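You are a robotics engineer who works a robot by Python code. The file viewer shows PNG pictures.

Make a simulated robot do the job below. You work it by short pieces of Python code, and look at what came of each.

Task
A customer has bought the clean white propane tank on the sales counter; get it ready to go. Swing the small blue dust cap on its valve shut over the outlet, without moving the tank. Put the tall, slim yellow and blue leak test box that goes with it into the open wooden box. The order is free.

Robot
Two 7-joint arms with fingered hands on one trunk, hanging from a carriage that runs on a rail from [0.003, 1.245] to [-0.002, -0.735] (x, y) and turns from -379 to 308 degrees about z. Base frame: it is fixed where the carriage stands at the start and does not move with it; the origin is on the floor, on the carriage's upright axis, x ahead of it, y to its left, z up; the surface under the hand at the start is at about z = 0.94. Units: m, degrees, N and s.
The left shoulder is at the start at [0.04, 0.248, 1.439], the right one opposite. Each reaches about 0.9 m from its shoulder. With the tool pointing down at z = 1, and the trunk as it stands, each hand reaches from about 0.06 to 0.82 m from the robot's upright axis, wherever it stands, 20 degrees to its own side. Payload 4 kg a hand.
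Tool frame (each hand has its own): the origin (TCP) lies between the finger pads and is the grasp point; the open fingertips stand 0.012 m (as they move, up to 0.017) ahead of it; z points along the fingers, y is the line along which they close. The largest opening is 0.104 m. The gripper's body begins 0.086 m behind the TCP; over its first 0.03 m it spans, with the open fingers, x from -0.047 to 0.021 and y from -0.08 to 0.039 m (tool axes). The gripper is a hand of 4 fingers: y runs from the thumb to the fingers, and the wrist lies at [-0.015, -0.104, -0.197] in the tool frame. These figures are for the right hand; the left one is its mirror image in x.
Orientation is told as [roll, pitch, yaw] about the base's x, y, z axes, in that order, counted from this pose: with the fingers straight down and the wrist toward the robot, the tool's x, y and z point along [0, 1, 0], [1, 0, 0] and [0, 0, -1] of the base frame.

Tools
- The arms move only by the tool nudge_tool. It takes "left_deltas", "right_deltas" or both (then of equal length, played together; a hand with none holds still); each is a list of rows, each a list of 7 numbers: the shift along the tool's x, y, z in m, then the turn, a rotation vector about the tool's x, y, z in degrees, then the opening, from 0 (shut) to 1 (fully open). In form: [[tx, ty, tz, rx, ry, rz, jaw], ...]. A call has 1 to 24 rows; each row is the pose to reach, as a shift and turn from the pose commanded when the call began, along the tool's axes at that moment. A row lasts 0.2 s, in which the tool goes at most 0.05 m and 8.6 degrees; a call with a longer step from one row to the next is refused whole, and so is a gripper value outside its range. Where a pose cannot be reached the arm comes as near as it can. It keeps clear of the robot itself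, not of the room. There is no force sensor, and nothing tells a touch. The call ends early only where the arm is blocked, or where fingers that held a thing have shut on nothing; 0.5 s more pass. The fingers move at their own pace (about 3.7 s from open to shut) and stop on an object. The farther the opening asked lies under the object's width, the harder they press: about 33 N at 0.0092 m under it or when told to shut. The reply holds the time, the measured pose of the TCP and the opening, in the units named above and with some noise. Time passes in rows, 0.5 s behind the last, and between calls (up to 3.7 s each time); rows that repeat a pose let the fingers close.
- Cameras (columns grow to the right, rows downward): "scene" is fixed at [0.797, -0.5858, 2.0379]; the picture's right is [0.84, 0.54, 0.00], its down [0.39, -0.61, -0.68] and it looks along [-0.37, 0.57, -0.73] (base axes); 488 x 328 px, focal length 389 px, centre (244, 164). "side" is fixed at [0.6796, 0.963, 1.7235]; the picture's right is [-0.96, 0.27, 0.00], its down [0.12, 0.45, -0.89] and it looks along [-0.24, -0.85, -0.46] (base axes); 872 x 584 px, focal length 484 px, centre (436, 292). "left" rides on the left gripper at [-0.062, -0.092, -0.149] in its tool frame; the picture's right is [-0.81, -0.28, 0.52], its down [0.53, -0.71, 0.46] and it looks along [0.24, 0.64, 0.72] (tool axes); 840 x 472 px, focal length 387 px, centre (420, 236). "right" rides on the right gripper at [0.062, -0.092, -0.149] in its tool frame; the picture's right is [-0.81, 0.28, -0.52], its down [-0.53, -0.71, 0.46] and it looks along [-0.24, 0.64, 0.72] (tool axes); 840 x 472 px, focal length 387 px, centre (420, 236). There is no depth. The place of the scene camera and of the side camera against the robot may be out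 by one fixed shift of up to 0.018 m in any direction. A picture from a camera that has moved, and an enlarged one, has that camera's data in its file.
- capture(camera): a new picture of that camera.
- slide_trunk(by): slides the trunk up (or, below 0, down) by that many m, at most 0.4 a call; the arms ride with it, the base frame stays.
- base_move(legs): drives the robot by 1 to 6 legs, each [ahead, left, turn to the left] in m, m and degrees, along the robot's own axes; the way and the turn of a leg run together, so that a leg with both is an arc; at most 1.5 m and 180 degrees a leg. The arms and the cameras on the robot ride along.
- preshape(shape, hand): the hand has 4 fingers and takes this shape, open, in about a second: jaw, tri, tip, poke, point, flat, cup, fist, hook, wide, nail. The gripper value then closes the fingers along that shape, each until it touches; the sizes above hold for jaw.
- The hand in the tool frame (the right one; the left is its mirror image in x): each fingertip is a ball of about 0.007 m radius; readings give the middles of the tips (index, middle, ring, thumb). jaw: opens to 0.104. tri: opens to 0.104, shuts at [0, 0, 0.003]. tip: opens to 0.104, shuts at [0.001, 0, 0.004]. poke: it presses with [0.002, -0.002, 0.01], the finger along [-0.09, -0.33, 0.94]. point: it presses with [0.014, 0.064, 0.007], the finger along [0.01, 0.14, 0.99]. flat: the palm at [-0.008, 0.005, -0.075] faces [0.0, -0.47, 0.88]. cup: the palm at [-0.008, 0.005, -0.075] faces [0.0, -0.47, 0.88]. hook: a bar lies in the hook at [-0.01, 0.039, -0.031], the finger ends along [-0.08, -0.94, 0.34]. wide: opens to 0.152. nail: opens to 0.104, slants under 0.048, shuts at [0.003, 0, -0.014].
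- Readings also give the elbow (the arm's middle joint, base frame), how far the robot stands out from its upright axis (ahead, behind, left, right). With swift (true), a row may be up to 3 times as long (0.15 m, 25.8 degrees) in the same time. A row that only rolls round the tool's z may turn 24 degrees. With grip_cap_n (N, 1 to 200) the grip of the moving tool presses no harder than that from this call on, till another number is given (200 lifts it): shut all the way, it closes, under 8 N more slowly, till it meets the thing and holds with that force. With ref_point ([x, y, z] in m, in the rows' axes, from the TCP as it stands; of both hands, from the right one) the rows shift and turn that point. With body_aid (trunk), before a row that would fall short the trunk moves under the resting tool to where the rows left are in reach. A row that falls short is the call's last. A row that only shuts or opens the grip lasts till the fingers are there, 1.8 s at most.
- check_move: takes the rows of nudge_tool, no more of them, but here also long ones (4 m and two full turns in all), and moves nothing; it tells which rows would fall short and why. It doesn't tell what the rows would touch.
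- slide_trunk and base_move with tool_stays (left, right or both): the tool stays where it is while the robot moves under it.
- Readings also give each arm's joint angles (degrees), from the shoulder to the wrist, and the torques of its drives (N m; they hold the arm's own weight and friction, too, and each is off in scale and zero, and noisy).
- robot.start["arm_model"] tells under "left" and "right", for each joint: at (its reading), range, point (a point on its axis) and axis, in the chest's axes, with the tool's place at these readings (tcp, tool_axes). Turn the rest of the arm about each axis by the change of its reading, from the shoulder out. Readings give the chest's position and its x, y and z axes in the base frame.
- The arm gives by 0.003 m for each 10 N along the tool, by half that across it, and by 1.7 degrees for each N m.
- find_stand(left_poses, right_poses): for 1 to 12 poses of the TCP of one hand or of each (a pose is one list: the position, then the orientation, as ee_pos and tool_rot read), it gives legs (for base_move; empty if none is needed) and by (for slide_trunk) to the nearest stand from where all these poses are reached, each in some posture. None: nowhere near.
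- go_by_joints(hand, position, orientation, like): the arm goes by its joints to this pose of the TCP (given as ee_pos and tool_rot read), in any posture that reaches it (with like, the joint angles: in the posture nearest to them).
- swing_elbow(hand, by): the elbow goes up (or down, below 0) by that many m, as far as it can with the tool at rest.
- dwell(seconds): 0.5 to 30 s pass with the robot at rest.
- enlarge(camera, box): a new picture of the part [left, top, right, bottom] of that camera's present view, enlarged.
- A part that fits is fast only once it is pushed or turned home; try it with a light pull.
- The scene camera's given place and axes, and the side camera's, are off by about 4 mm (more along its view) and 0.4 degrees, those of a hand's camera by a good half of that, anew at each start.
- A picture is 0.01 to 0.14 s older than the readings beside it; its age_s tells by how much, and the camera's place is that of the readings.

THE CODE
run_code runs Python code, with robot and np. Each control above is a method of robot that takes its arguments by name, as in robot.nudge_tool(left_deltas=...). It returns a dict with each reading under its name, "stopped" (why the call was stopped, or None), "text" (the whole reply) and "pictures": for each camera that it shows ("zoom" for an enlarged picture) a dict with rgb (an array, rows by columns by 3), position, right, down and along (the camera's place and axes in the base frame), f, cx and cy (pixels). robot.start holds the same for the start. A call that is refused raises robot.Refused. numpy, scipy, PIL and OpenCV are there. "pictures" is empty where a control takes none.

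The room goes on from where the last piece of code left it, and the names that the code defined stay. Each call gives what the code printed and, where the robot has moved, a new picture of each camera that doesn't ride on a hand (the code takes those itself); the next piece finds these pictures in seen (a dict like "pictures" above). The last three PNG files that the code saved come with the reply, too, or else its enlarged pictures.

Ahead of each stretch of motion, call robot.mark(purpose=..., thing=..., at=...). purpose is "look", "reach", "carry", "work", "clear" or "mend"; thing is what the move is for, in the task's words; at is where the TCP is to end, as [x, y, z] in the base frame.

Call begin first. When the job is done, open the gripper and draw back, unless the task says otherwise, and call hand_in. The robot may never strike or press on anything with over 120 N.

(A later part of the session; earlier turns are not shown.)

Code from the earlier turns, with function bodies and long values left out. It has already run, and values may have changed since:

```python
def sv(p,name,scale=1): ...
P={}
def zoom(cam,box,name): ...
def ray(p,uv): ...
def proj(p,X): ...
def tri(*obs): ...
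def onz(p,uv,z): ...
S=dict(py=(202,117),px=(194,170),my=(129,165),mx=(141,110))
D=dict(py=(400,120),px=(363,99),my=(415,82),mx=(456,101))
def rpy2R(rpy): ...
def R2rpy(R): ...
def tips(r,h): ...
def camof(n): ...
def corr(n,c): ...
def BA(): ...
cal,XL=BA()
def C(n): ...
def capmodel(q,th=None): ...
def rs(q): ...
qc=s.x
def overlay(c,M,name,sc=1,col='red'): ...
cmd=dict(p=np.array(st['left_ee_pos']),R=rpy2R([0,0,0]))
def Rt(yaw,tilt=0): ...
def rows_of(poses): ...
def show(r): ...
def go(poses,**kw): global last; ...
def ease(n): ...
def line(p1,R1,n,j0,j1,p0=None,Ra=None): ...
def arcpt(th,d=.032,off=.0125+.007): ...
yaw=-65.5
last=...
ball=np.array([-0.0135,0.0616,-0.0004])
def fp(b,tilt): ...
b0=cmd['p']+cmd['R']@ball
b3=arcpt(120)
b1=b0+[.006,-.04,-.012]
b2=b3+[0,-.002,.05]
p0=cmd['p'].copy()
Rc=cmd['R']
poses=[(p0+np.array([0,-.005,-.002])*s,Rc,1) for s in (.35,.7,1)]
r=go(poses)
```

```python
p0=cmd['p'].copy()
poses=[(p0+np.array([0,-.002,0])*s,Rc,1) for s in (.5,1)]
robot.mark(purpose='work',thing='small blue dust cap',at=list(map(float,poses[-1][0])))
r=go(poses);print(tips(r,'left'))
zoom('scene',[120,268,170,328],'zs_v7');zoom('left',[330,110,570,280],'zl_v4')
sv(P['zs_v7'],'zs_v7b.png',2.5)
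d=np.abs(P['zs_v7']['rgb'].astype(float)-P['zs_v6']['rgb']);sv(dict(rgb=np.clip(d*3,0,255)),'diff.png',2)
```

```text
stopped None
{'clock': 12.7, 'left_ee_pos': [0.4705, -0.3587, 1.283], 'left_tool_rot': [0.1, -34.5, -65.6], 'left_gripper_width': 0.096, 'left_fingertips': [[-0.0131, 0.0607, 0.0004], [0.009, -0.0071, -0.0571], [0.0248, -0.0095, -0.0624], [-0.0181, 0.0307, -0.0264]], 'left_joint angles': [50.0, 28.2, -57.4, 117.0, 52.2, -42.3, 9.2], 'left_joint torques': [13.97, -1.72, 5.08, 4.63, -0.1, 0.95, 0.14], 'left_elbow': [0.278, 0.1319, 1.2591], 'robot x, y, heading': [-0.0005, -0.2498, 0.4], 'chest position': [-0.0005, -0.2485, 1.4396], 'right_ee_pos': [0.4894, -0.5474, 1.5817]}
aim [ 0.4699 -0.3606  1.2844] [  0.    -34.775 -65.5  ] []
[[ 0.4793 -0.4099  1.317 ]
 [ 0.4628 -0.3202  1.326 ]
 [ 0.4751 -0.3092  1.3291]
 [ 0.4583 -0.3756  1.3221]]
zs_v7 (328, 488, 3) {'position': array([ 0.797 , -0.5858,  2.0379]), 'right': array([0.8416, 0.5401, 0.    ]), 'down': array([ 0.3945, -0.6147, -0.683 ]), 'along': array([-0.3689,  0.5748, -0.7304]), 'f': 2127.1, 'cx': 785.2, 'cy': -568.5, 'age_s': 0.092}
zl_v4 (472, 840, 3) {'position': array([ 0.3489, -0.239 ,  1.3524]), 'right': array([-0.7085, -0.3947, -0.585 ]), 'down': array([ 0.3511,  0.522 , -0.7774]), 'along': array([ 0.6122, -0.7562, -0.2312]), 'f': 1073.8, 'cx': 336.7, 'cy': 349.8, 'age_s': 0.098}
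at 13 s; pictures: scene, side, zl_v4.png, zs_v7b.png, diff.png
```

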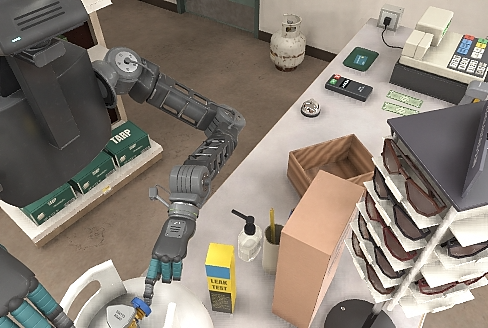

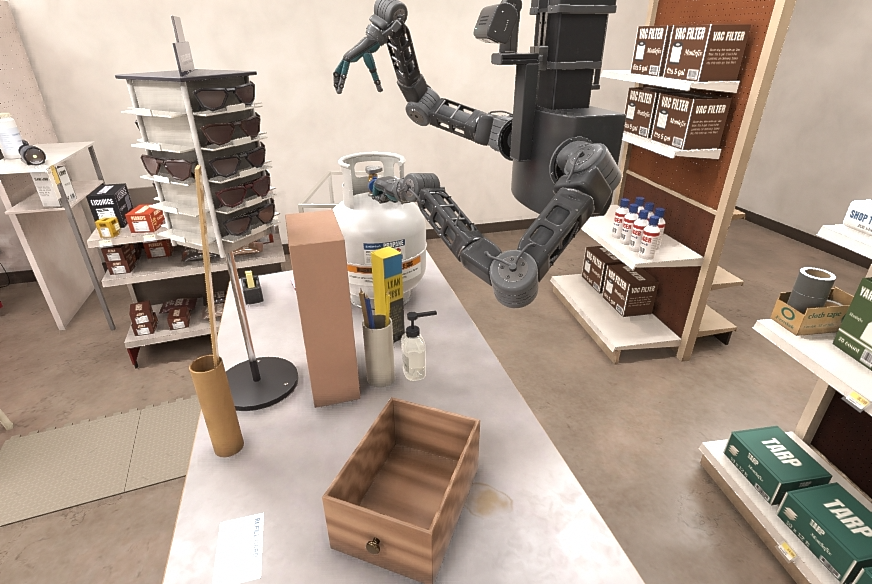

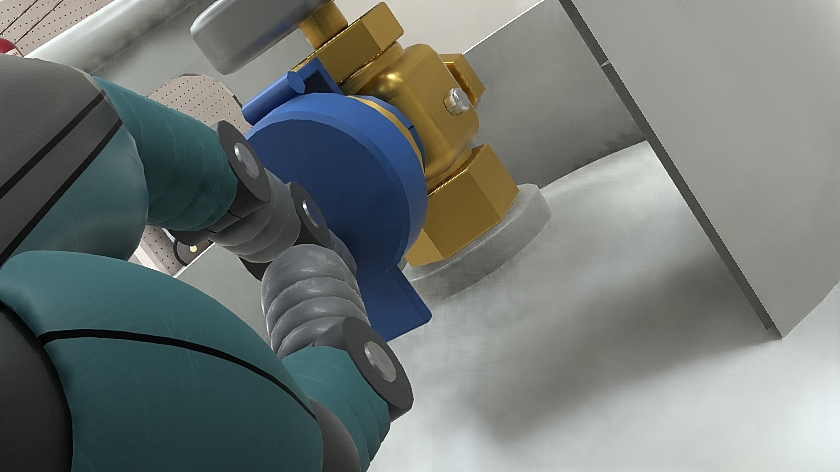

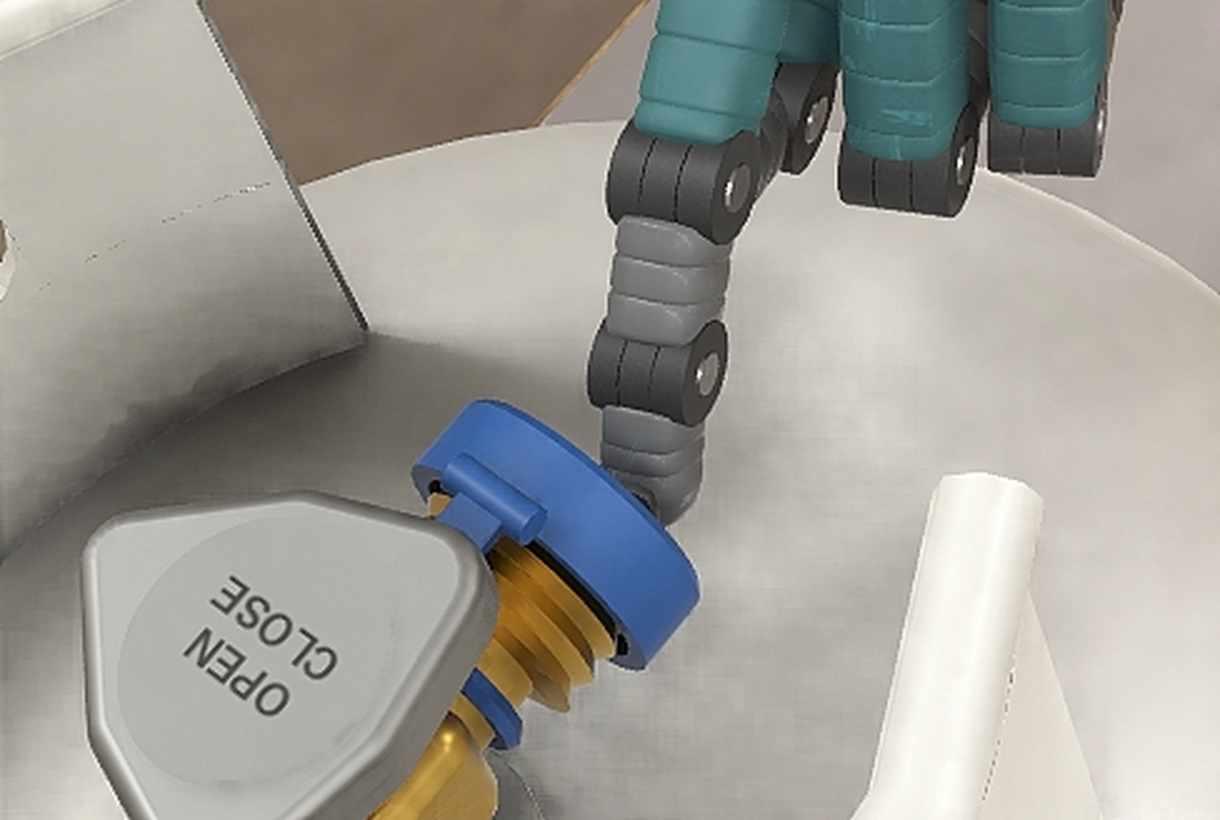

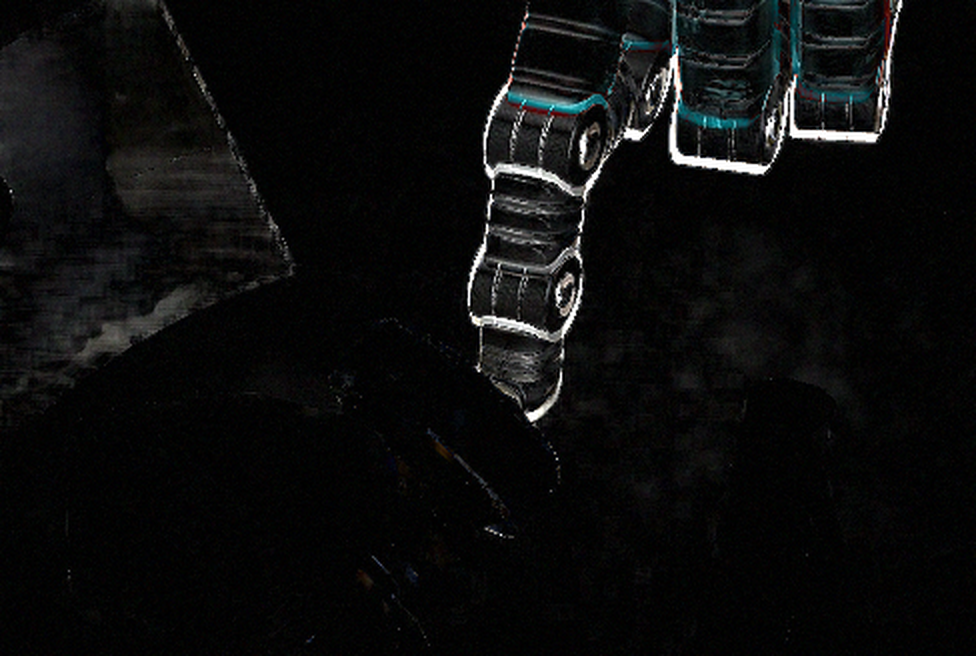

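```python
bc=np.mean([XL['box_'+k] for k in S],0);print(bc)
robot.mark(purpose='reach',thing='leak test box',at=[float(bc[0]),float(bc[1]),1.18])
Rg=Rt(yaw,0)
r=go(line(np.array([bc[0],bc[1],1.275])-Rg@np.array([.006,0,0]),Rg,9,1,1))
r=robot.preshape(shape='jaw',hand='left');show(r);last=r
r=robot.capture(camera='left');P['l2']=r['pictures']['left'];sv(P['l2'],'l2.png')
zoom('scene',[110,170,290,328],'zs_b2');zoom('side',[330,150,470,330],'zd_b2')
```

```text
[ 0.4951 -0.2039  1.212 ]
stopped None
{'clock': 15.2, 'left_ee_pos': [0.4911, -0.2045, 1.2747], 'left_tool_rot': [-0.2, 0.1, -65.4], 'left_gripper_width': 0.096, 'left_fingertips': [[-0.0143, 0.0618, -0.0001], [0.009, -0.0071, -0.0571], [0.0248, -0.0095, -0.0624], [-0.0181, 0.0307, -0.0264]], 'left_joint angles': [67.0, 38.1, -58.3, 110.4, 78.8, -74.8, -0.7], 'left_joint torques': [16.89, 1.65, 6.59, 2.38, 0.07, 0.68, 0.24], 'left_elbow': [0.2912, 0.1793, 1.3481], 'robot x, y, heading': [-0.0005, -0.2498, 0.4], 'chest position': [-0.0005, -0.2486, 1.4392], 'right_ee_pos': [0.4894, -0.5476, 1.5817]}
aim [ 0.4896 -0.2064  1.275 ] [ -0.    0.  -65.5] []
stopped None
{'clock': 16.1, 'left_ee_pos': [0.4911, -0.2044, 1.2746], 'left_tool_rot': [-0.3, 0.1, -65.4], 'left_gripper_width': 0.0983, 'left_fingertips': [[-0.0058, 0.059, 0.0029], [0.0115, 0.0553, 0.0051], [0.0269, 0.052, 0.0025], [-0.0017, -0.0543, 0.003]], 'left_joint angles': [67.0, 38.1, -58.2, 110.4, 78.8, -74.7, -0.7], 'left_joint torques': [16.71, -0.19, 6.44, 2.04, -0.08, 0.78, 0.18], 'left_elbow': [0.2912, 0.1793, 1.3481], 'robot x, y, heading': [-0.0005, -0.2498, 0.4], 'chest position': [-0.0005, -0.2486, 1.4392], 'right_ee_pos': [0.4894, -0.5476, 1.5817]}
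zs_b2 (328, 488, 3) {'position': array([ 0.797 , -0.5858,  2.0379]), 'right': array([0.8416, 0.5401, 0.    ]), 'down': array([ 0.3945, -0.6147, -0.683 ]), 'along': array([-0.3689,  0.5748, -0.7304]), 'f': 807.8, 'cx': 335.3, 'cy': -12.5, 'age_s': 0.099}
zd_b2 (584, 872, 3) {'position': array([0.6796, 0.963 , 1.7235]), 'right': array([-0.9631,  0.2691,  0.    ]), 'down': array([ 0.1249,  0.4471, -0.8857]), 'along': array([-0.2384, -0.8531, -0.4642]), 'f': 1568.8, 'cx': 552.8, 'cy': 460.7, 'age_s': 0.082}
at 16 s; pictures: scene, side, l2.png, zs_b2.png, zd_b2.png
```

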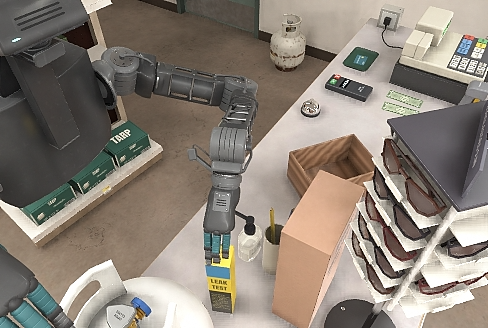

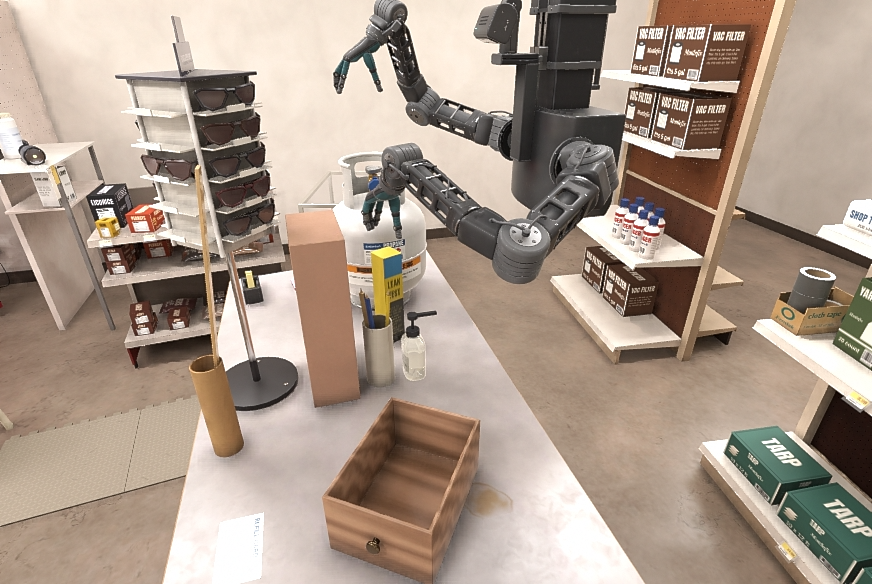

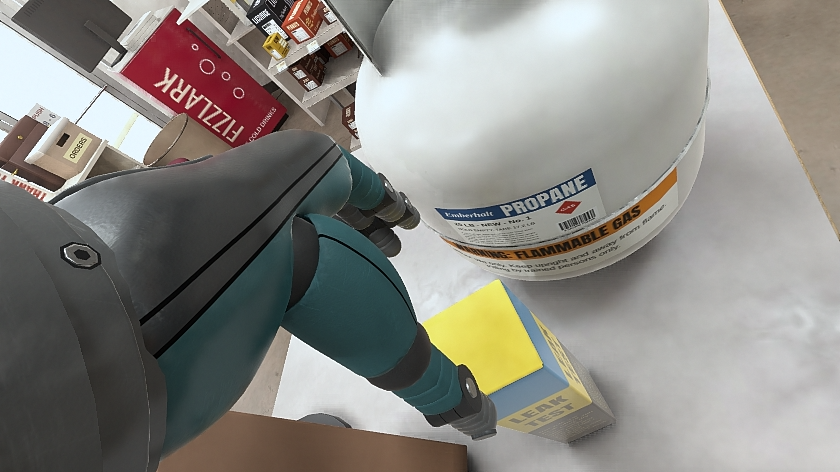

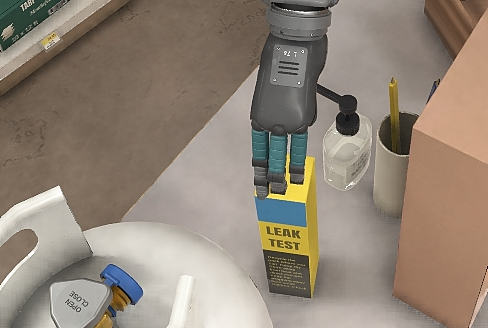

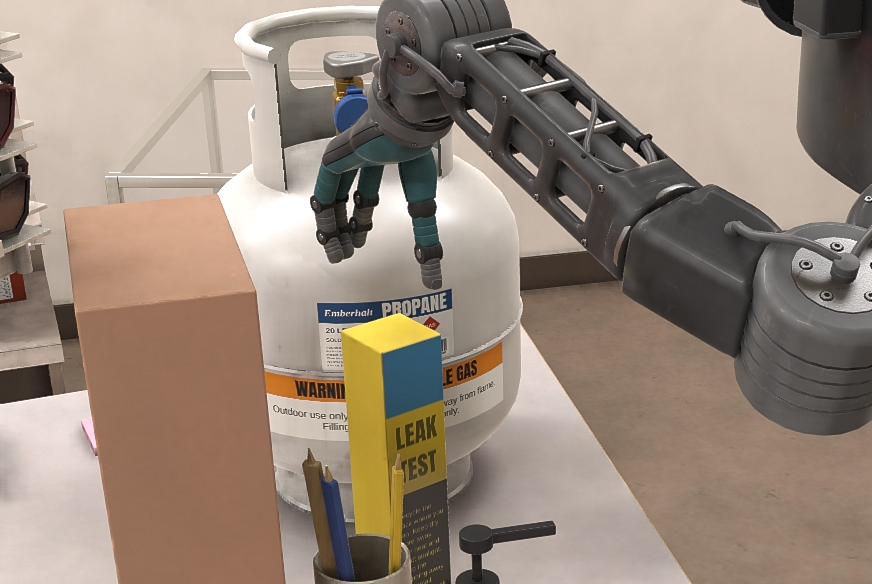

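```python
for k in S: print(k,proj(C('l2'),XL['box_'+k]),proj('l2',XL['box_'+k]))
for k,uv in dict(my=(499,279),mx=(544,366)).items():
    print(k,XL['box_'+k],onz(C('l2'),uv,1.212),onz('l2',uv,1.212),tri((C('l2'),uv),(C('zs_box'),S[k]),(C('zd_box'),D[k])))
print('bottom',onz(C('l2'),(616,421),.941),onz(C('l2'),(568,444),.941))
zoom('left',[400,260,660,460],'zl_b1')
```

```text
py [448.3214 417.0891] [445.1326 416.5716]
px [419.9509 326.6382] [417.384  326.7767]
my [496.8047 281.579 ] [493.5563 282.1607]
mx [541.3157 370.6504] [537.0379 370.6981]
my [ 0.4807 -0.2431  1.2114] [ 0.479  -0.2443  1.212 ] [ 0.4768 -0.2444  1.212 ] (array([ 0.4804, -0.2441,  1.2113]), array([0.0012, 0.0007, 0.0009]))
mx [ 0.4564 -0.1891  1.2124] [ 0.4549 -0.1915  1.212 ] [ 0.4527 -0.1915  1.212 ] (array([ 0.4553, -0.1913,  1.2117]), array([0.0004, 0.0005, 0.0001]))
bottom [ 0.457  -0.1933  0.941 ] [ 0.5071 -0.169   0.941 ]
zl_b1 (472, 840, 3) {'position': array([ 0.3966, -0.1464,  1.424 ]), 'right': array([-0.8532, -0.0876, -0.5142]), 'down': array([ 0.1864,  0.8694, -0.4576]), 'along': array([ 0.4871, -0.4862, -0.7254]), 'f': 912.7, 'cx': 160.4, 'cy': -56.6, 'age_s': 0.071}
at 16 s; pictures: zl_b1.png
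```

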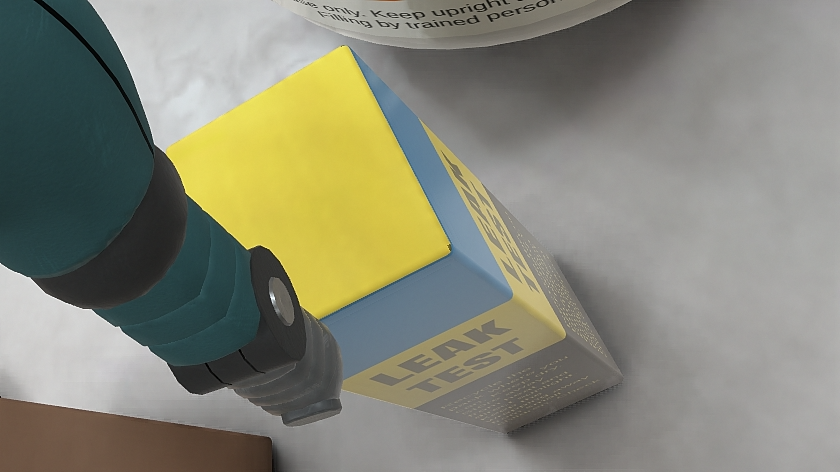

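```python
pg=np.array([.4882,-.2092,1.178])
robot.mark(purpose='reach',thing='leak test box',at=list(map(float,pg)))
poses=line(pg,Rg,6,.95,.76)+[(pg,Rg,.35)]
r=go(poses,grip_cap_n=20)
zoom('left',[280,130,680,472],'zl_b2');zoom('scene',[170,190,290,328],'zs_b3');zoom('side',[330,190,470,370],'zd_b3')
```

```text
stopped None
{'clock': 19.1, 'left_ee_pos': [0.4887, -0.2081, 1.1768], 'left_tool_rot': [-0.2, 0.2, -65.5], 'left_gripper_width': 0.0507, 'left_fingertips': [[-0.0057, 0.0339, 0.0044], [0.0108, 0.0329, 0.0042], [0.0282, 0.0336, -0.0005], [-0.0005, -0.035, 0.003]], 'left_joint angles': [58.3, 39.4, -63.7, 109.8, 71.1, -65.4, -3.6], 'left_joint torques': [16.89, 0.02, 6.73, 3.16, 0.16, 0.67, 0.26], 'left_elbow': [0.276, 0.1831, 1.3107], 'robot x, y, heading': [-0.0005, -0.2498, 0.4], 'chest position': [-0.0005, -0.2486, 1.4399], 'right_ee_pos': [0.4894, -0.5476, 1.5817]}
aim [ 0.4882 -0.2092  1.178 ] [  0.    0.  -65.5] []
zl_b2 (472, 840, 3) {'position': array([ 0.3961, -0.1495,  1.3263]), 'right': array([-0.8539, -0.0853, -0.5135]), 'down': array([ 0.1865,  0.8709, -0.4548]), 'along': array([ 0.4859, -0.4841, -0.7277]), 'f': 533.7, 'cx': 337.2, 'cy': 146.3, 'age_s': 0.094}
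zs_b3 (328, 488, 3) {'position': array([ 0.797 , -0.5858,  2.0379]), 'right': array([0.8416, 0.5401, 0.    ]), 'down': array([ 0.3945, -0.6147, -0.683 ]), 'along': array([-0.3689,  0.5748, -0.7304]), 'f': 924.8, 'cx': 277.3, 'cy': -61.8, 'age_s': 0.088}
zd_b3 (584, 872, 3) {'position': array([0.6796, 0.963 , 1.7235]), 'right': array([-0.9631,  0.2691,  0.    ]), 'down': array([ 0.1249,  0.4471, -0.8857]), 'along': array([-0.2384, -0.8531, -0.4642]), 'f': 1568.8, 'cx': 552.8, 'cy': 330.9, 'age_s': 0.104}
at 19 s; pictures: scene, side, zl_b2.png, zs_b3.png, zd_b3.png
```

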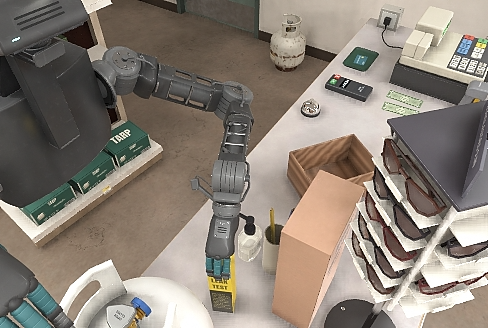

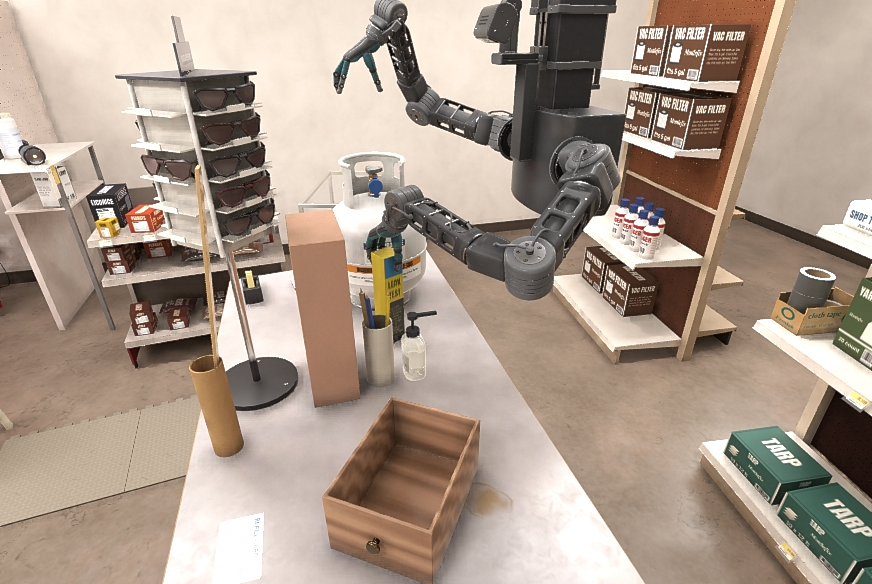

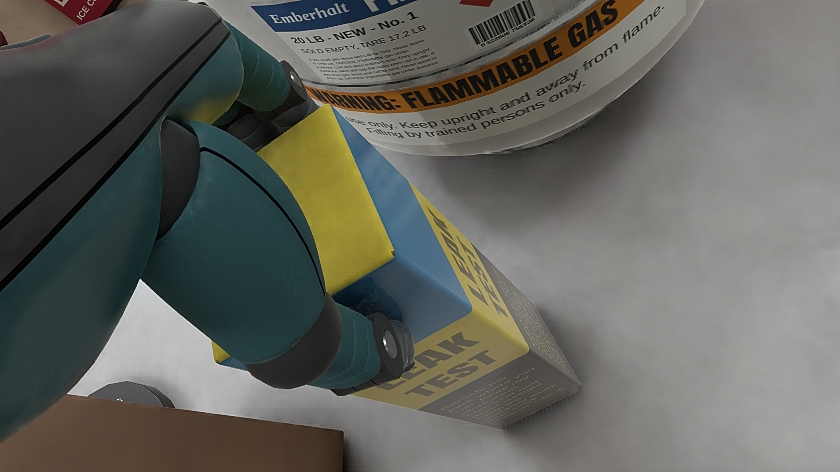

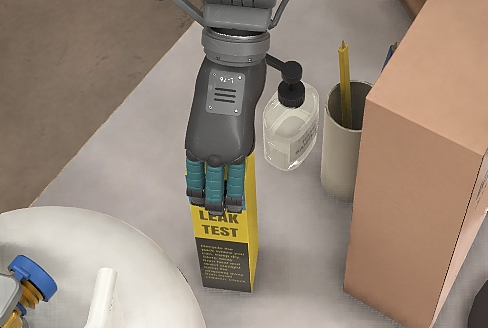

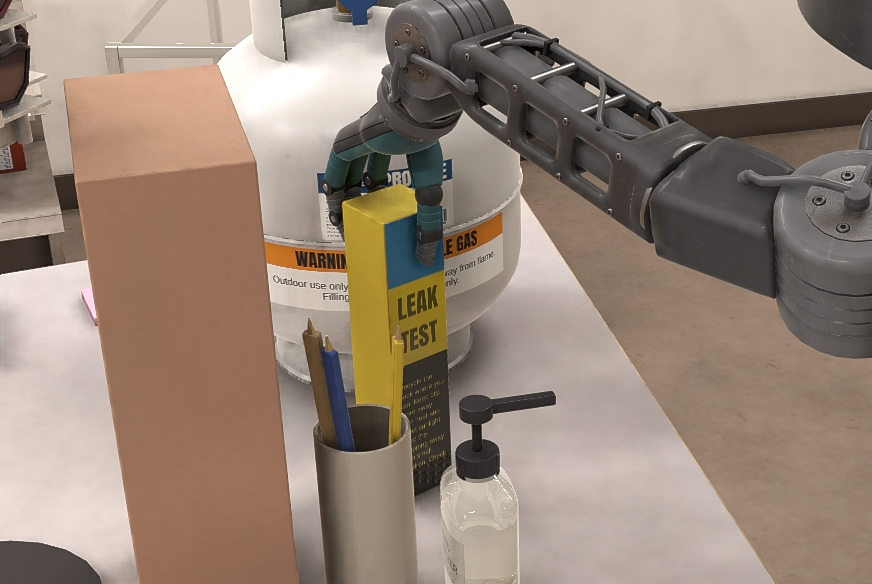

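```python
Rp=Rt(-36.4,0);cc=np.array([.5665,.368]);pp=np.r_[cc,0]-Rp@np.array([.006,0,0])
from scipy.interpolate import BSpline
ctrl=np.array([pg,pg+[0,0,.12],[.486,-.205,1.44],[.48,-.14,1.495],[.48,0.0,1.495],[.50,.14,1.48],[.55,.33,1.43],[pp[0],pp[1],1.355]])
k=3;n=len(ctrl);kn=np.r_[[0]*k,np.linspace(0,1,n-k+1),[1]*k]
cur=BSpline(kn,ctrl,k)(np.linspace(0,1,500));sl=np.r_[0,np.cumsum(np.linalg.norm(np.diff(cur,axis=0),axis=1))]
v=np.r_[.2,.45,.7,.9,np.ones(17),.8,.55,.25];ss=np.cumsum(v)/v.sum()*sl[-1]
pts=np.stack([np.interp(ss,sl,cur[:,i]) for i in range(3)],1)
poses=[]
for p in pts:
    u=np.clip((p[1]+.19)/(pp[1]+.19),0,1);poses.append((p,Rt(-65.5+29.1*u,0),.35))
print(pts,np.diff(ss).max())
print(robot.check_move(left_deltas=rows_of(poses))['text'])
```

```text
[[ 0.4882 -0.2092  1.1865]
 [ 0.4882 -0.2092  1.2055]
 [ 0.4881 -0.209   1.2351]
 [ 0.4879 -0.2084  1.2732]
 [ 0.4876 -0.2071  1.3155]
 [ 0.487  -0.2043  1.3578]
 [ 0.486  -0.1985  1.3997]
 [ 0.4845 -0.1857  1.4399]
 [ 0.4824 -0.159   1.472 ]
 [ 0.4808 -0.12    1.4877]
 [ 0.4804 -0.0781  1.4931]
 [ 0.4814 -0.0358  1.4938]
 [ 0.4838  0.0064  1.4921]
 [ 0.4881  0.0484  1.4888]
 [ 0.4943  0.0899  1.4836]
 [ 0.5021  0.131   1.4766]
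 [ 0.5108  0.1716  1.4684]
 [ 0.5203  0.2117  1.4587]
 [ 0.5301  0.2509  1.4463]
 [ 0.54    0.2885  1.4296]
 [ 0.5497  0.3228  1.407 ]
 [ 0.5569  0.346   1.3835]
 [ 0.5612  0.3586  1.3644]
 [ 0.5629  0.3632  1.355 ]] 0.0423279422204329
every row is in reach
left fingertips at the last pose, as now bent (base frame): [[0.586, 0.34, 1.352], [0.596, 0.354, 1.352], [0.606, 0.367, 1.356], [0.533, 0.385, 1.353]]
at 19 s; pictures: scene, side
```

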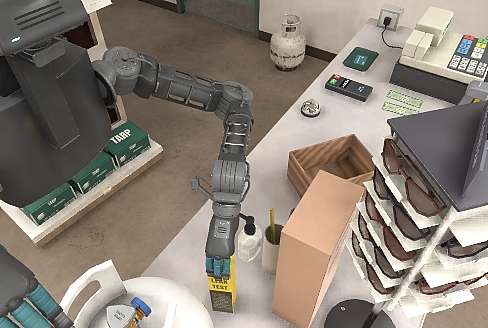

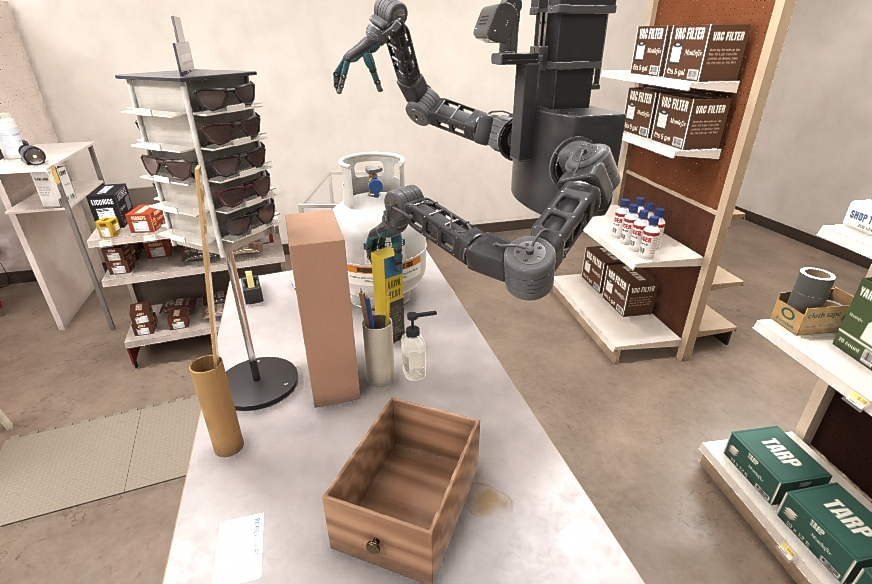

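```python
robot.mark(purpose='carry',thing='leak test box',at=[float(pp[0]),float(pp[1]),1.188])
r=go(poses)
zoom('left',[280,130,680,472],'zl_b4');zoom('scene',[260,30,440,210],'zs_b4');zoom('side',[280,220,540,584],'zd_b4')
```

```text
stopped None
{'clock': 24.8, 'left_ee_pos': [0.5616, 0.3645, 1.3577], 'left_tool_rot': [0.0, 0.4, -36.2], 'left_gripper_width': 0.0496, 'left_fingertips': [[-0.0052, 0.0327, 0.0037], [0.0108, 0.0329, 0.0042], [0.0275, 0.035, 0.0], [0.0006, -0.0354, 0.0023]], 'left_joint angles': [75.9, 63.8, -38.2, 50.7, 89.2, -93.4, -51.9], 'left_joint torques': [16.45, 4.45, 5.39, 5.0, 0.59, 0.55, 0.22], 'left_elbow': [0.1982, 0.2824, 1.4234], 'robot x, y, heading': [-0.0005, -0.2498, 0.4], 'chest position': [-0.0007, -0.2488, 1.4395], 'right_ee_pos': [0.4892, -0.5477, 1.5817]}
aim [0.5629 0.3632 1.355 ] [  0.    0.  -36.4] []
zl_b4 (472, 840, 3) {'position': array([0.4507, 0.3693, 1.5071]), 'right': array([-0.7026, -0.4905, -0.5155]), 'down': array([-0.2636,  0.8523, -0.4517]), 'along': array([ 0.661 , -0.1815, -0.7282]), 'f': 533.7, 'cx': 337.2, 'cy': 146.3, 'age_s': 0.088}
zs_b4 (328, 488, 3) {'position': array([ 0.797 , -0.5858,  2.0379]), 'right': array([0.8416, 0.5401, 0.    ]), 'down': array([ 0.3945, -0.6147, -0.683 ]), 'along': array([-0.3689,  0.5748, -0.7304]), 'f': 709.0, 'cx': 50.8, 'cy': 244.2, 'age_s': 0.083}
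zd_b4 (584, 872, 3) {'position': array([0.6796, 0.963 , 1.7235]), 'right': array([-0.9631,  0.2691,  0.    ]), 'down': array([ 0.1249,  0.4471, -0.8857]), 'along': array([-0.2384, -0.8531, -0.4642]), 'f': 775.8, 'cx': 477.7, 'cy': 115.5, 'age_s': 0.099}
at 25 s; pictures: scene, side, zl_b4.png, zs_b4.png, zd_b4.png
```

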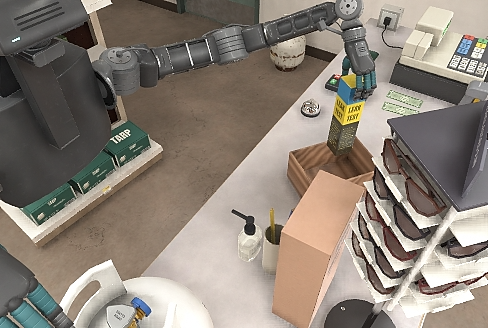

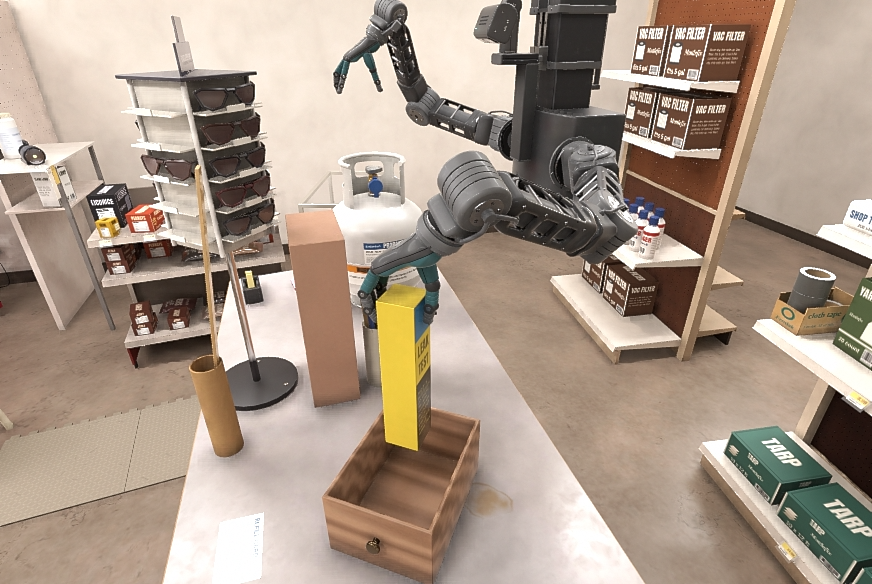

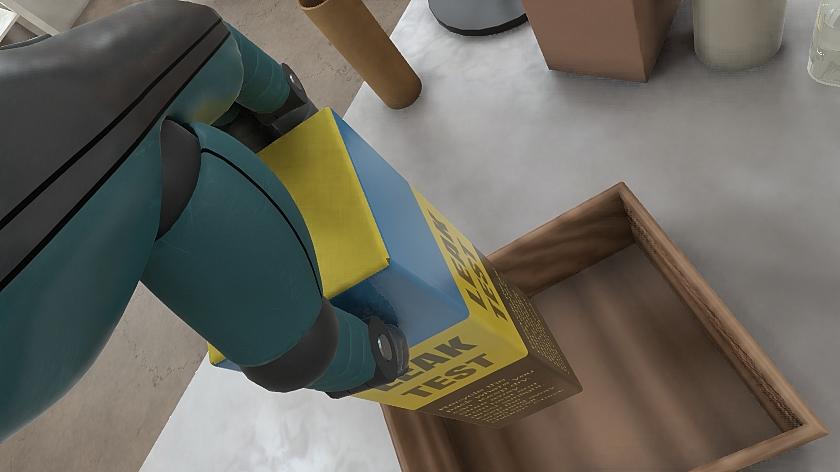

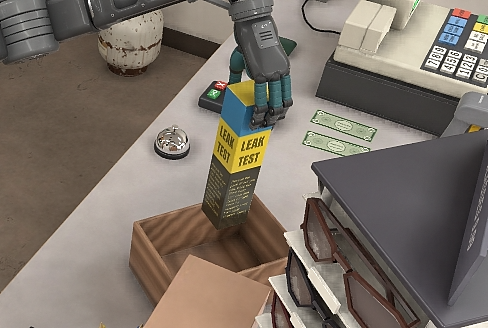

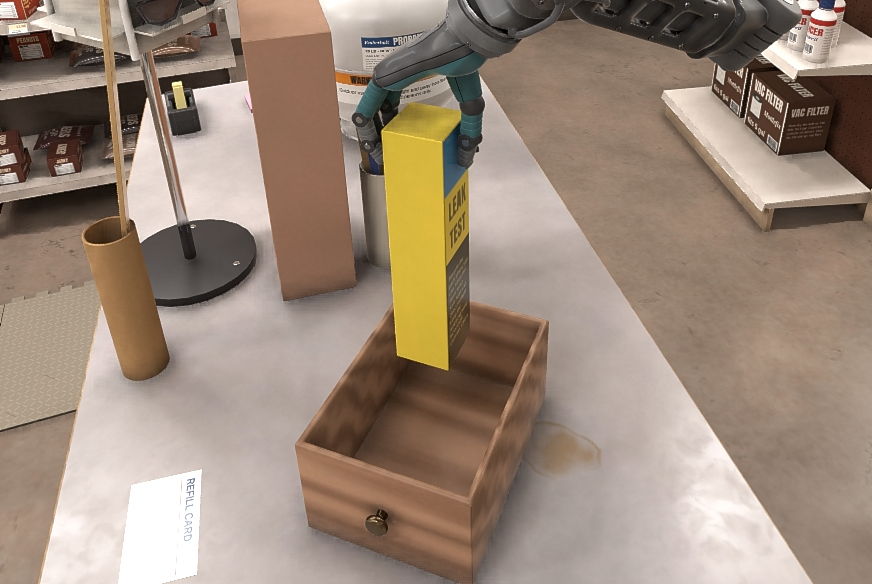

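```python
print('floor',tri((C('zl_b4'),(635,241)),(C('zd_crate'),(424,182))))
print('rim',tri((C('zl_b4'),(622,181)),(C('zd_crate'),(413,49))),tri((C('zl_b4'),(830,433)),(C('zd_crate'),(665,114))))
print('counter',tri((C('zl_b4'),(646,82)),(C('zd_brown'),(487,530))),tri((C('zl_b4'),(549,69)),(C('zd_brown'),(372,552))))
print('bottom',tri((C('zl_b4'),(496,429)),(C('zd_b4'),(448,370))),tri((C('zl_b4'),(583,389)),(C('zd_b4'),(470,332)),(C('zs_b4'),(202,209))))
print('top',tri((C('zl_b4'),(211,365)),(C('zd_b4'),(443,140))),tri((C('zl_b4'),(389,265)),(C('zs_b4'),(227,87))))
zoom('left',[540,230,690,460],'zl_cr')
```

```text
floor (array([0.5651, 0.2164, 0.9521]), array([0.0012, 0.0012]))
rim (array([0.5658, 0.207 , 1.0716]), array([0.001, 0.001])) (array([0.4147, 0.3168, 1.0698]), array([0.0001, 0.0001]))
counter (array([0.6182, 0.0415, 0.9442]), array([0.0012, 0.0012])) (array([0.725 , 0.0466, 0.9463]), array([0.0005, 0.0005]))
bottom (array([0.5599, 0.4121, 1.125 ]), array([0.0002, 0.0002])) (array([0.525 , 0.3652, 1.1255]), array([0.0018, 0.001 , 0.0017]))
top (array([0.5577, 0.4111, 1.392 ]), array([0.0011, 0.0011])) (array([0.524 , 0.3658, 1.3903]), array([0.0009, 0.0009]))
zl_cr (472, 840, 3) {'position': array([0.4507, 0.3693, 1.5071]), 'right': array([-0.7026, -0.4905, -0.5155]), 'down': array([-0.2636,  0.8523, -0.4517]), 'along': array([ 0.661 , -0.1815, -0.7282]), 'f': 793.7, 'cx': 19.8, 'cy': 12.3, 'age_s': 0.088}
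at 25 s; pictures: zl_cr.png
```

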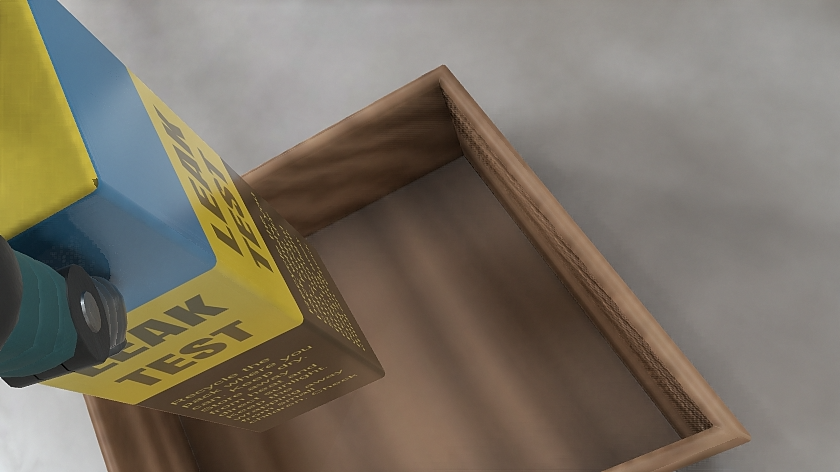

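```python
zs=[1.345,1.32,1.285,1.25,1.222,1.203,1.192,1.187,1.184,1.1815]
poses=[(np.array([pp[0],pp[1],z]),Rp,.35) for z in zs]
robot.mark(purpose='carry',thing='leak test box',at=list(map(float,poses[-1][0])))
r=go(poses)
zoom('left',[280,130,680,472],'zl_b5');zoom('scene',[280,80,400,200],'zs_b5');zoom('side',[300,340,520,584],'zd_b5')
```

```text
stopped None
{'clock': 27.3, 'left_ee_pos': [0.5616, 0.3648, 1.1843], 'left_tool_rot': [0.1, 0.4, -36.2], 'left_gripper_width': 0.0496, 'left_fingertips': [[-0.0052, 0.0327, 0.0037], [0.0109, 0.033, 0.004], [0.0275, 0.035, 0.0], [-0.0003, -0.0349, 0.003]], 'left_joint angles': [51.4, 66.3, -37.5, 54.2, 99.8, -74.2, -59.6], 'left_joint torques': [12.25, 10.4, 4.87, 2.87, 0.36, 0.27, 0.37], 'left_elbow': [0.1674, 0.2877, 1.3682], 'robot x, y, heading': [-0.0005, -0.2498, 0.4], 'chest position': [-0.0008, -0.2475, 1.4408], 'right_ee_pos': [0.4894, -0.5475, 1.5817]}
aim [0.5629 0.3632 1.1815] [  0.    0.  -36.4] []
zl_b5 (472, 840, 3) {'position': array([0.4523, 0.3689, 1.3339]), 'right': array([-0.7032, -0.4889, -0.5163]), 'down': array([-0.2615,  0.8531, -0.4516]), 'along': array([ 0.6612, -0.1825, -0.7277]), 'f': 533.7, 'cx': 337.2, 'cy': 146.3, 'age_s': 0.077}
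zs_b5 (328, 488, 3) {'position': array([ 0.797 , -0.5858,  2.0379]), 'right': array([0.8416, 0.5401, 0.    ]), 'down': array([ 0.3945, -0.6147, -0.683 ]), 'along': array([-0.3689,  0.5748, -0.7304]), 'f': 1063.6, 'cx': -18.4, 'cy': 229.6, 'age_s': 0.105}
zd_b5 (584, 872, 3) {'position': array([0.6796, 0.963 , 1.7235]), 'right': array([-0.9631,  0.2691,  0.    ]), 'down': array([ 0.1249,  0.4471, -0.8857]), 'along': array([-0.2384, -0.8531, -0.4642]), 'f': 1157.3, 'cx': 498.2, 'cy': -114.9, 'age_s': 0.087}
at 27 s; pictures: scene, side, zl_b5.png, zs_b5.png, zd_b5.png
```

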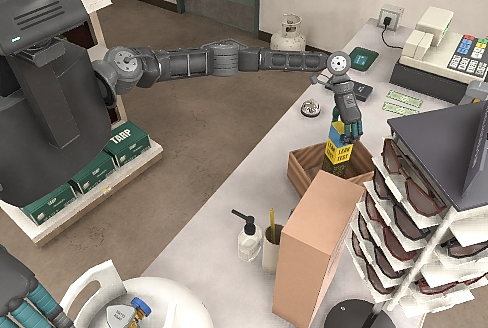

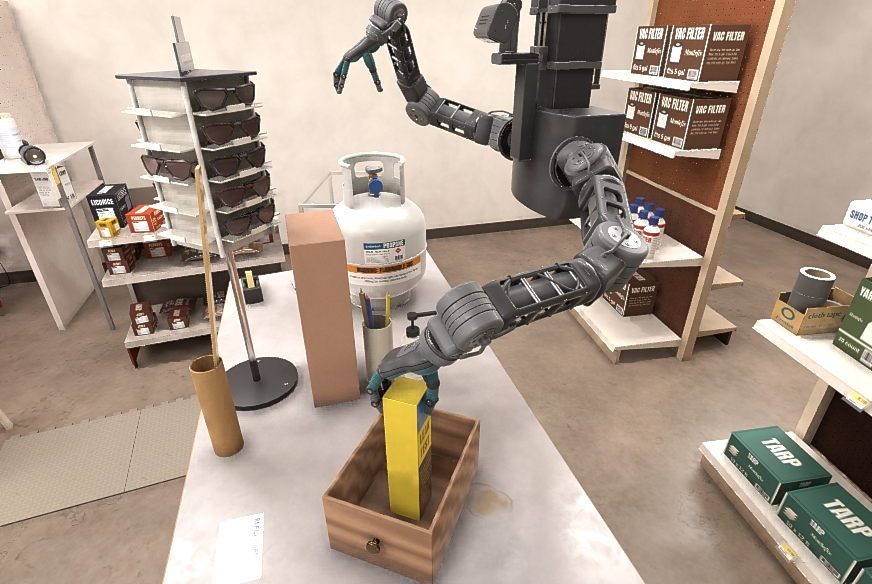

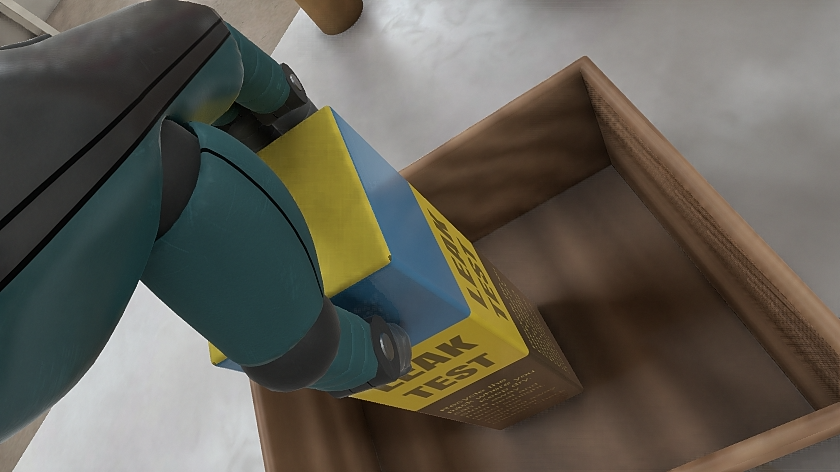

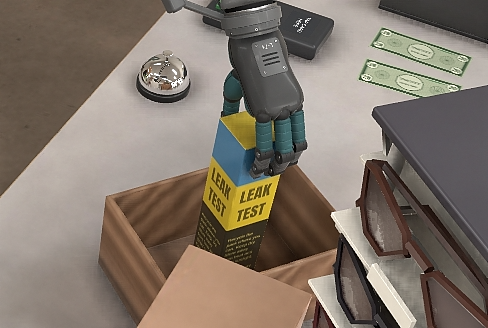

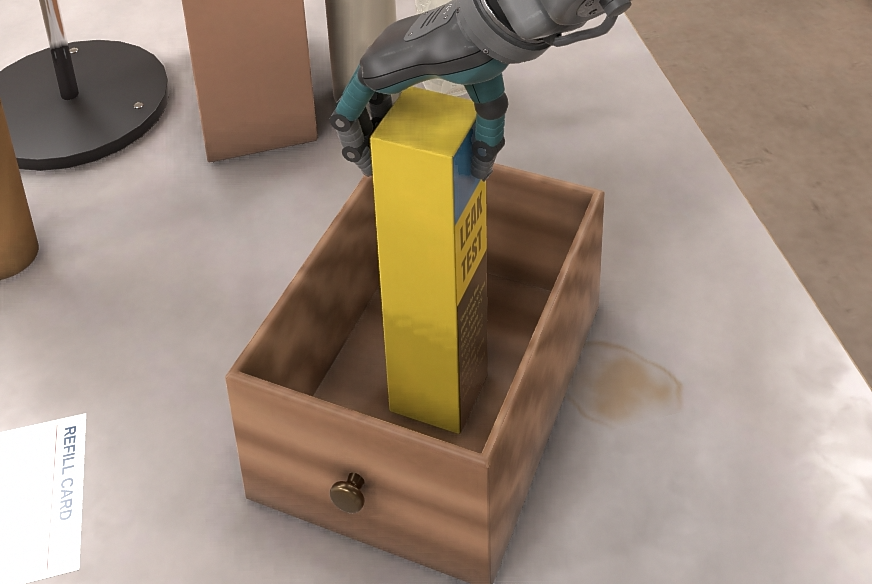

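```python
p0=cmd['p'].copy()
poses=[(p0,Rp,.85)]+[(p0+np.array(d),Rp,j) for d,j in [([0,0,.01],.9),([0,0,.032],.95),([0,0,.065],1),([-.01,-.003,.1],1),([-.03,-.01,.13],1),([-.055,-.018,.15],1),([-.07,-.022,.158],1)]]
robot.mark(purpose='clear',thing='leak test box',at=list(map(float,poses[-1][0])))
r=go(poses)
zoom('scene',[120,268,170,328],'zs_v8');zoom('side',[325,140,425,220],'zd_v8')
a=robot.capture(camera='side')['pictures']['side']
d=np.abs(a['rgb'].astype(float)-P['side0']['rgb']);sv(dict(rgb=np.clip(d*3,0,255)),'diff.png')
```

```text
stopped None
{'clock': 30.1, 'left_ee_pos': [0.4905, 0.3445, 1.3403], 'left_tool_rot': [0.2, 0.3, -36.0], 'left_gripper_width': 0.0999, 'left_fingertips': [[-0.0064, 0.0586, 0.0035], [0.0107, 0.0595, 0.0042], [0.0278, 0.059, 0.0001], [-0.0006, -0.0608, 0.0021]], 'left_joint angles': [55.0, 84.0, -35.2, 76.0, 107.7, -82.5, -45.0], 'left_joint torques': [10.28, 9.3, 7.16, 0.73, 0.33, 0.35, 0.24], 'left_elbow': [0.0928, 0.321, 1.4298], 'robot x, y, heading': [-0.0005, -0.2498, 0.4], 'chest position': [-0.0008, -0.2476, 1.4403], 'right_ee_pos': [0.4893, -0.5477, 1.5816]}
aim [0.4929 0.3412 1.3395] [  0.    0.  -36.4] []
zs_v8 (328, 488, 3) {'position': array([ 0.797 , -0.5858,  2.0379]), 'right': array([0.8416, 0.5401, 0.    ]), 'down': array([ 0.3945, -0.6147, -0.683 ]), 'along': array([-0.3689,  0.5748, -0.7304]), 'f': 2127.1, 'cx': 785.2, 'cy': -568.5, 'age_s': 0.094}
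zd_v8 (584, 872, 3) {'position': array([0.6796, 0.963 , 1.7235]), 'right': array([-0.9631,  0.2691,  0.    ]), 'down': array([ 0.1249,  0.4471, -0.8857]), 'along': array([-0.2384, -0.8531, -0.4642]), 'f': 3529.7, 'cx': 881.3, 'cy': 1109.6, 'age_s': 0.109}
at 30 s; pictures: scene, side, zs_v8.png, zd_v8.png, diff.png
```

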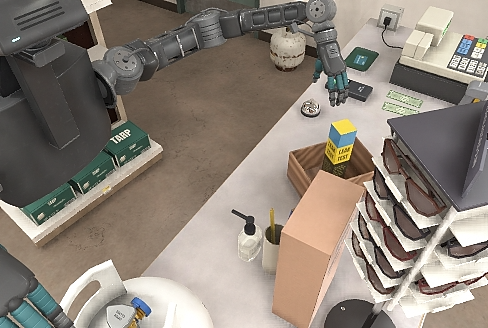

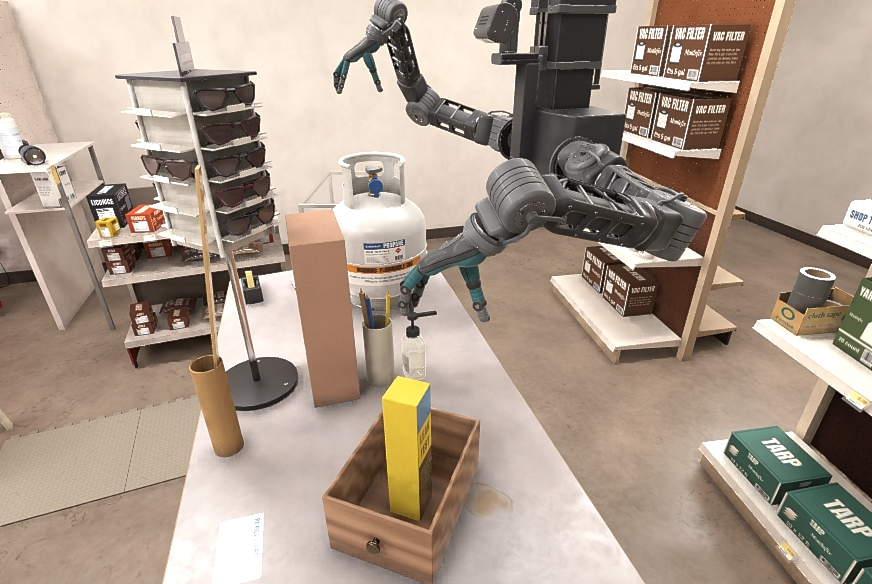

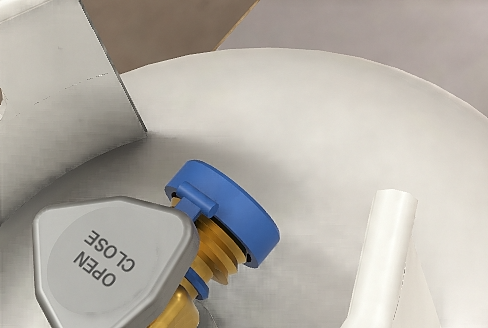

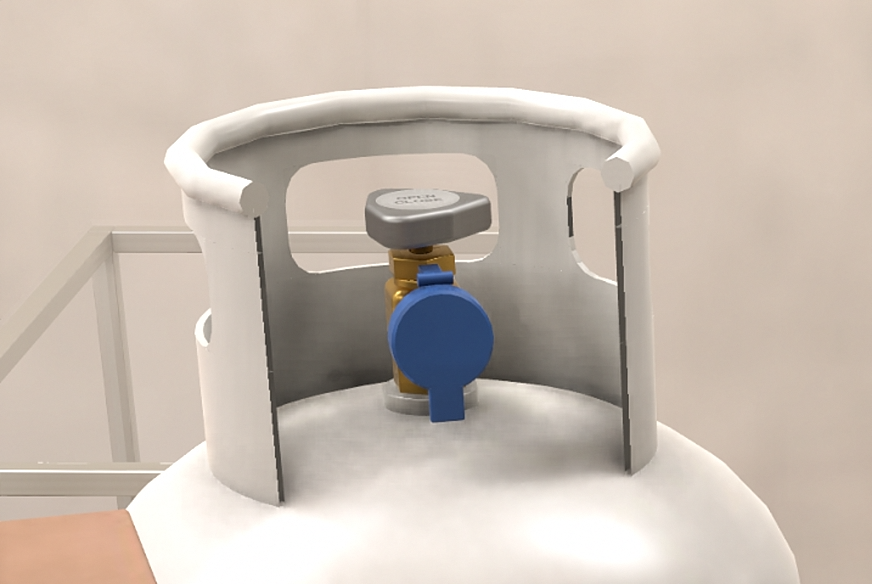

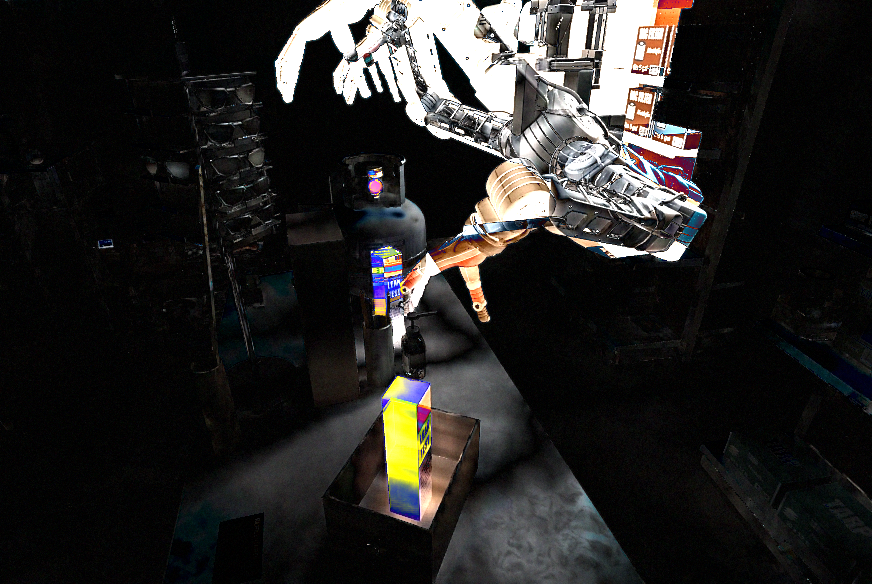

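Request:
hand_in()

```text
Handed in.
```

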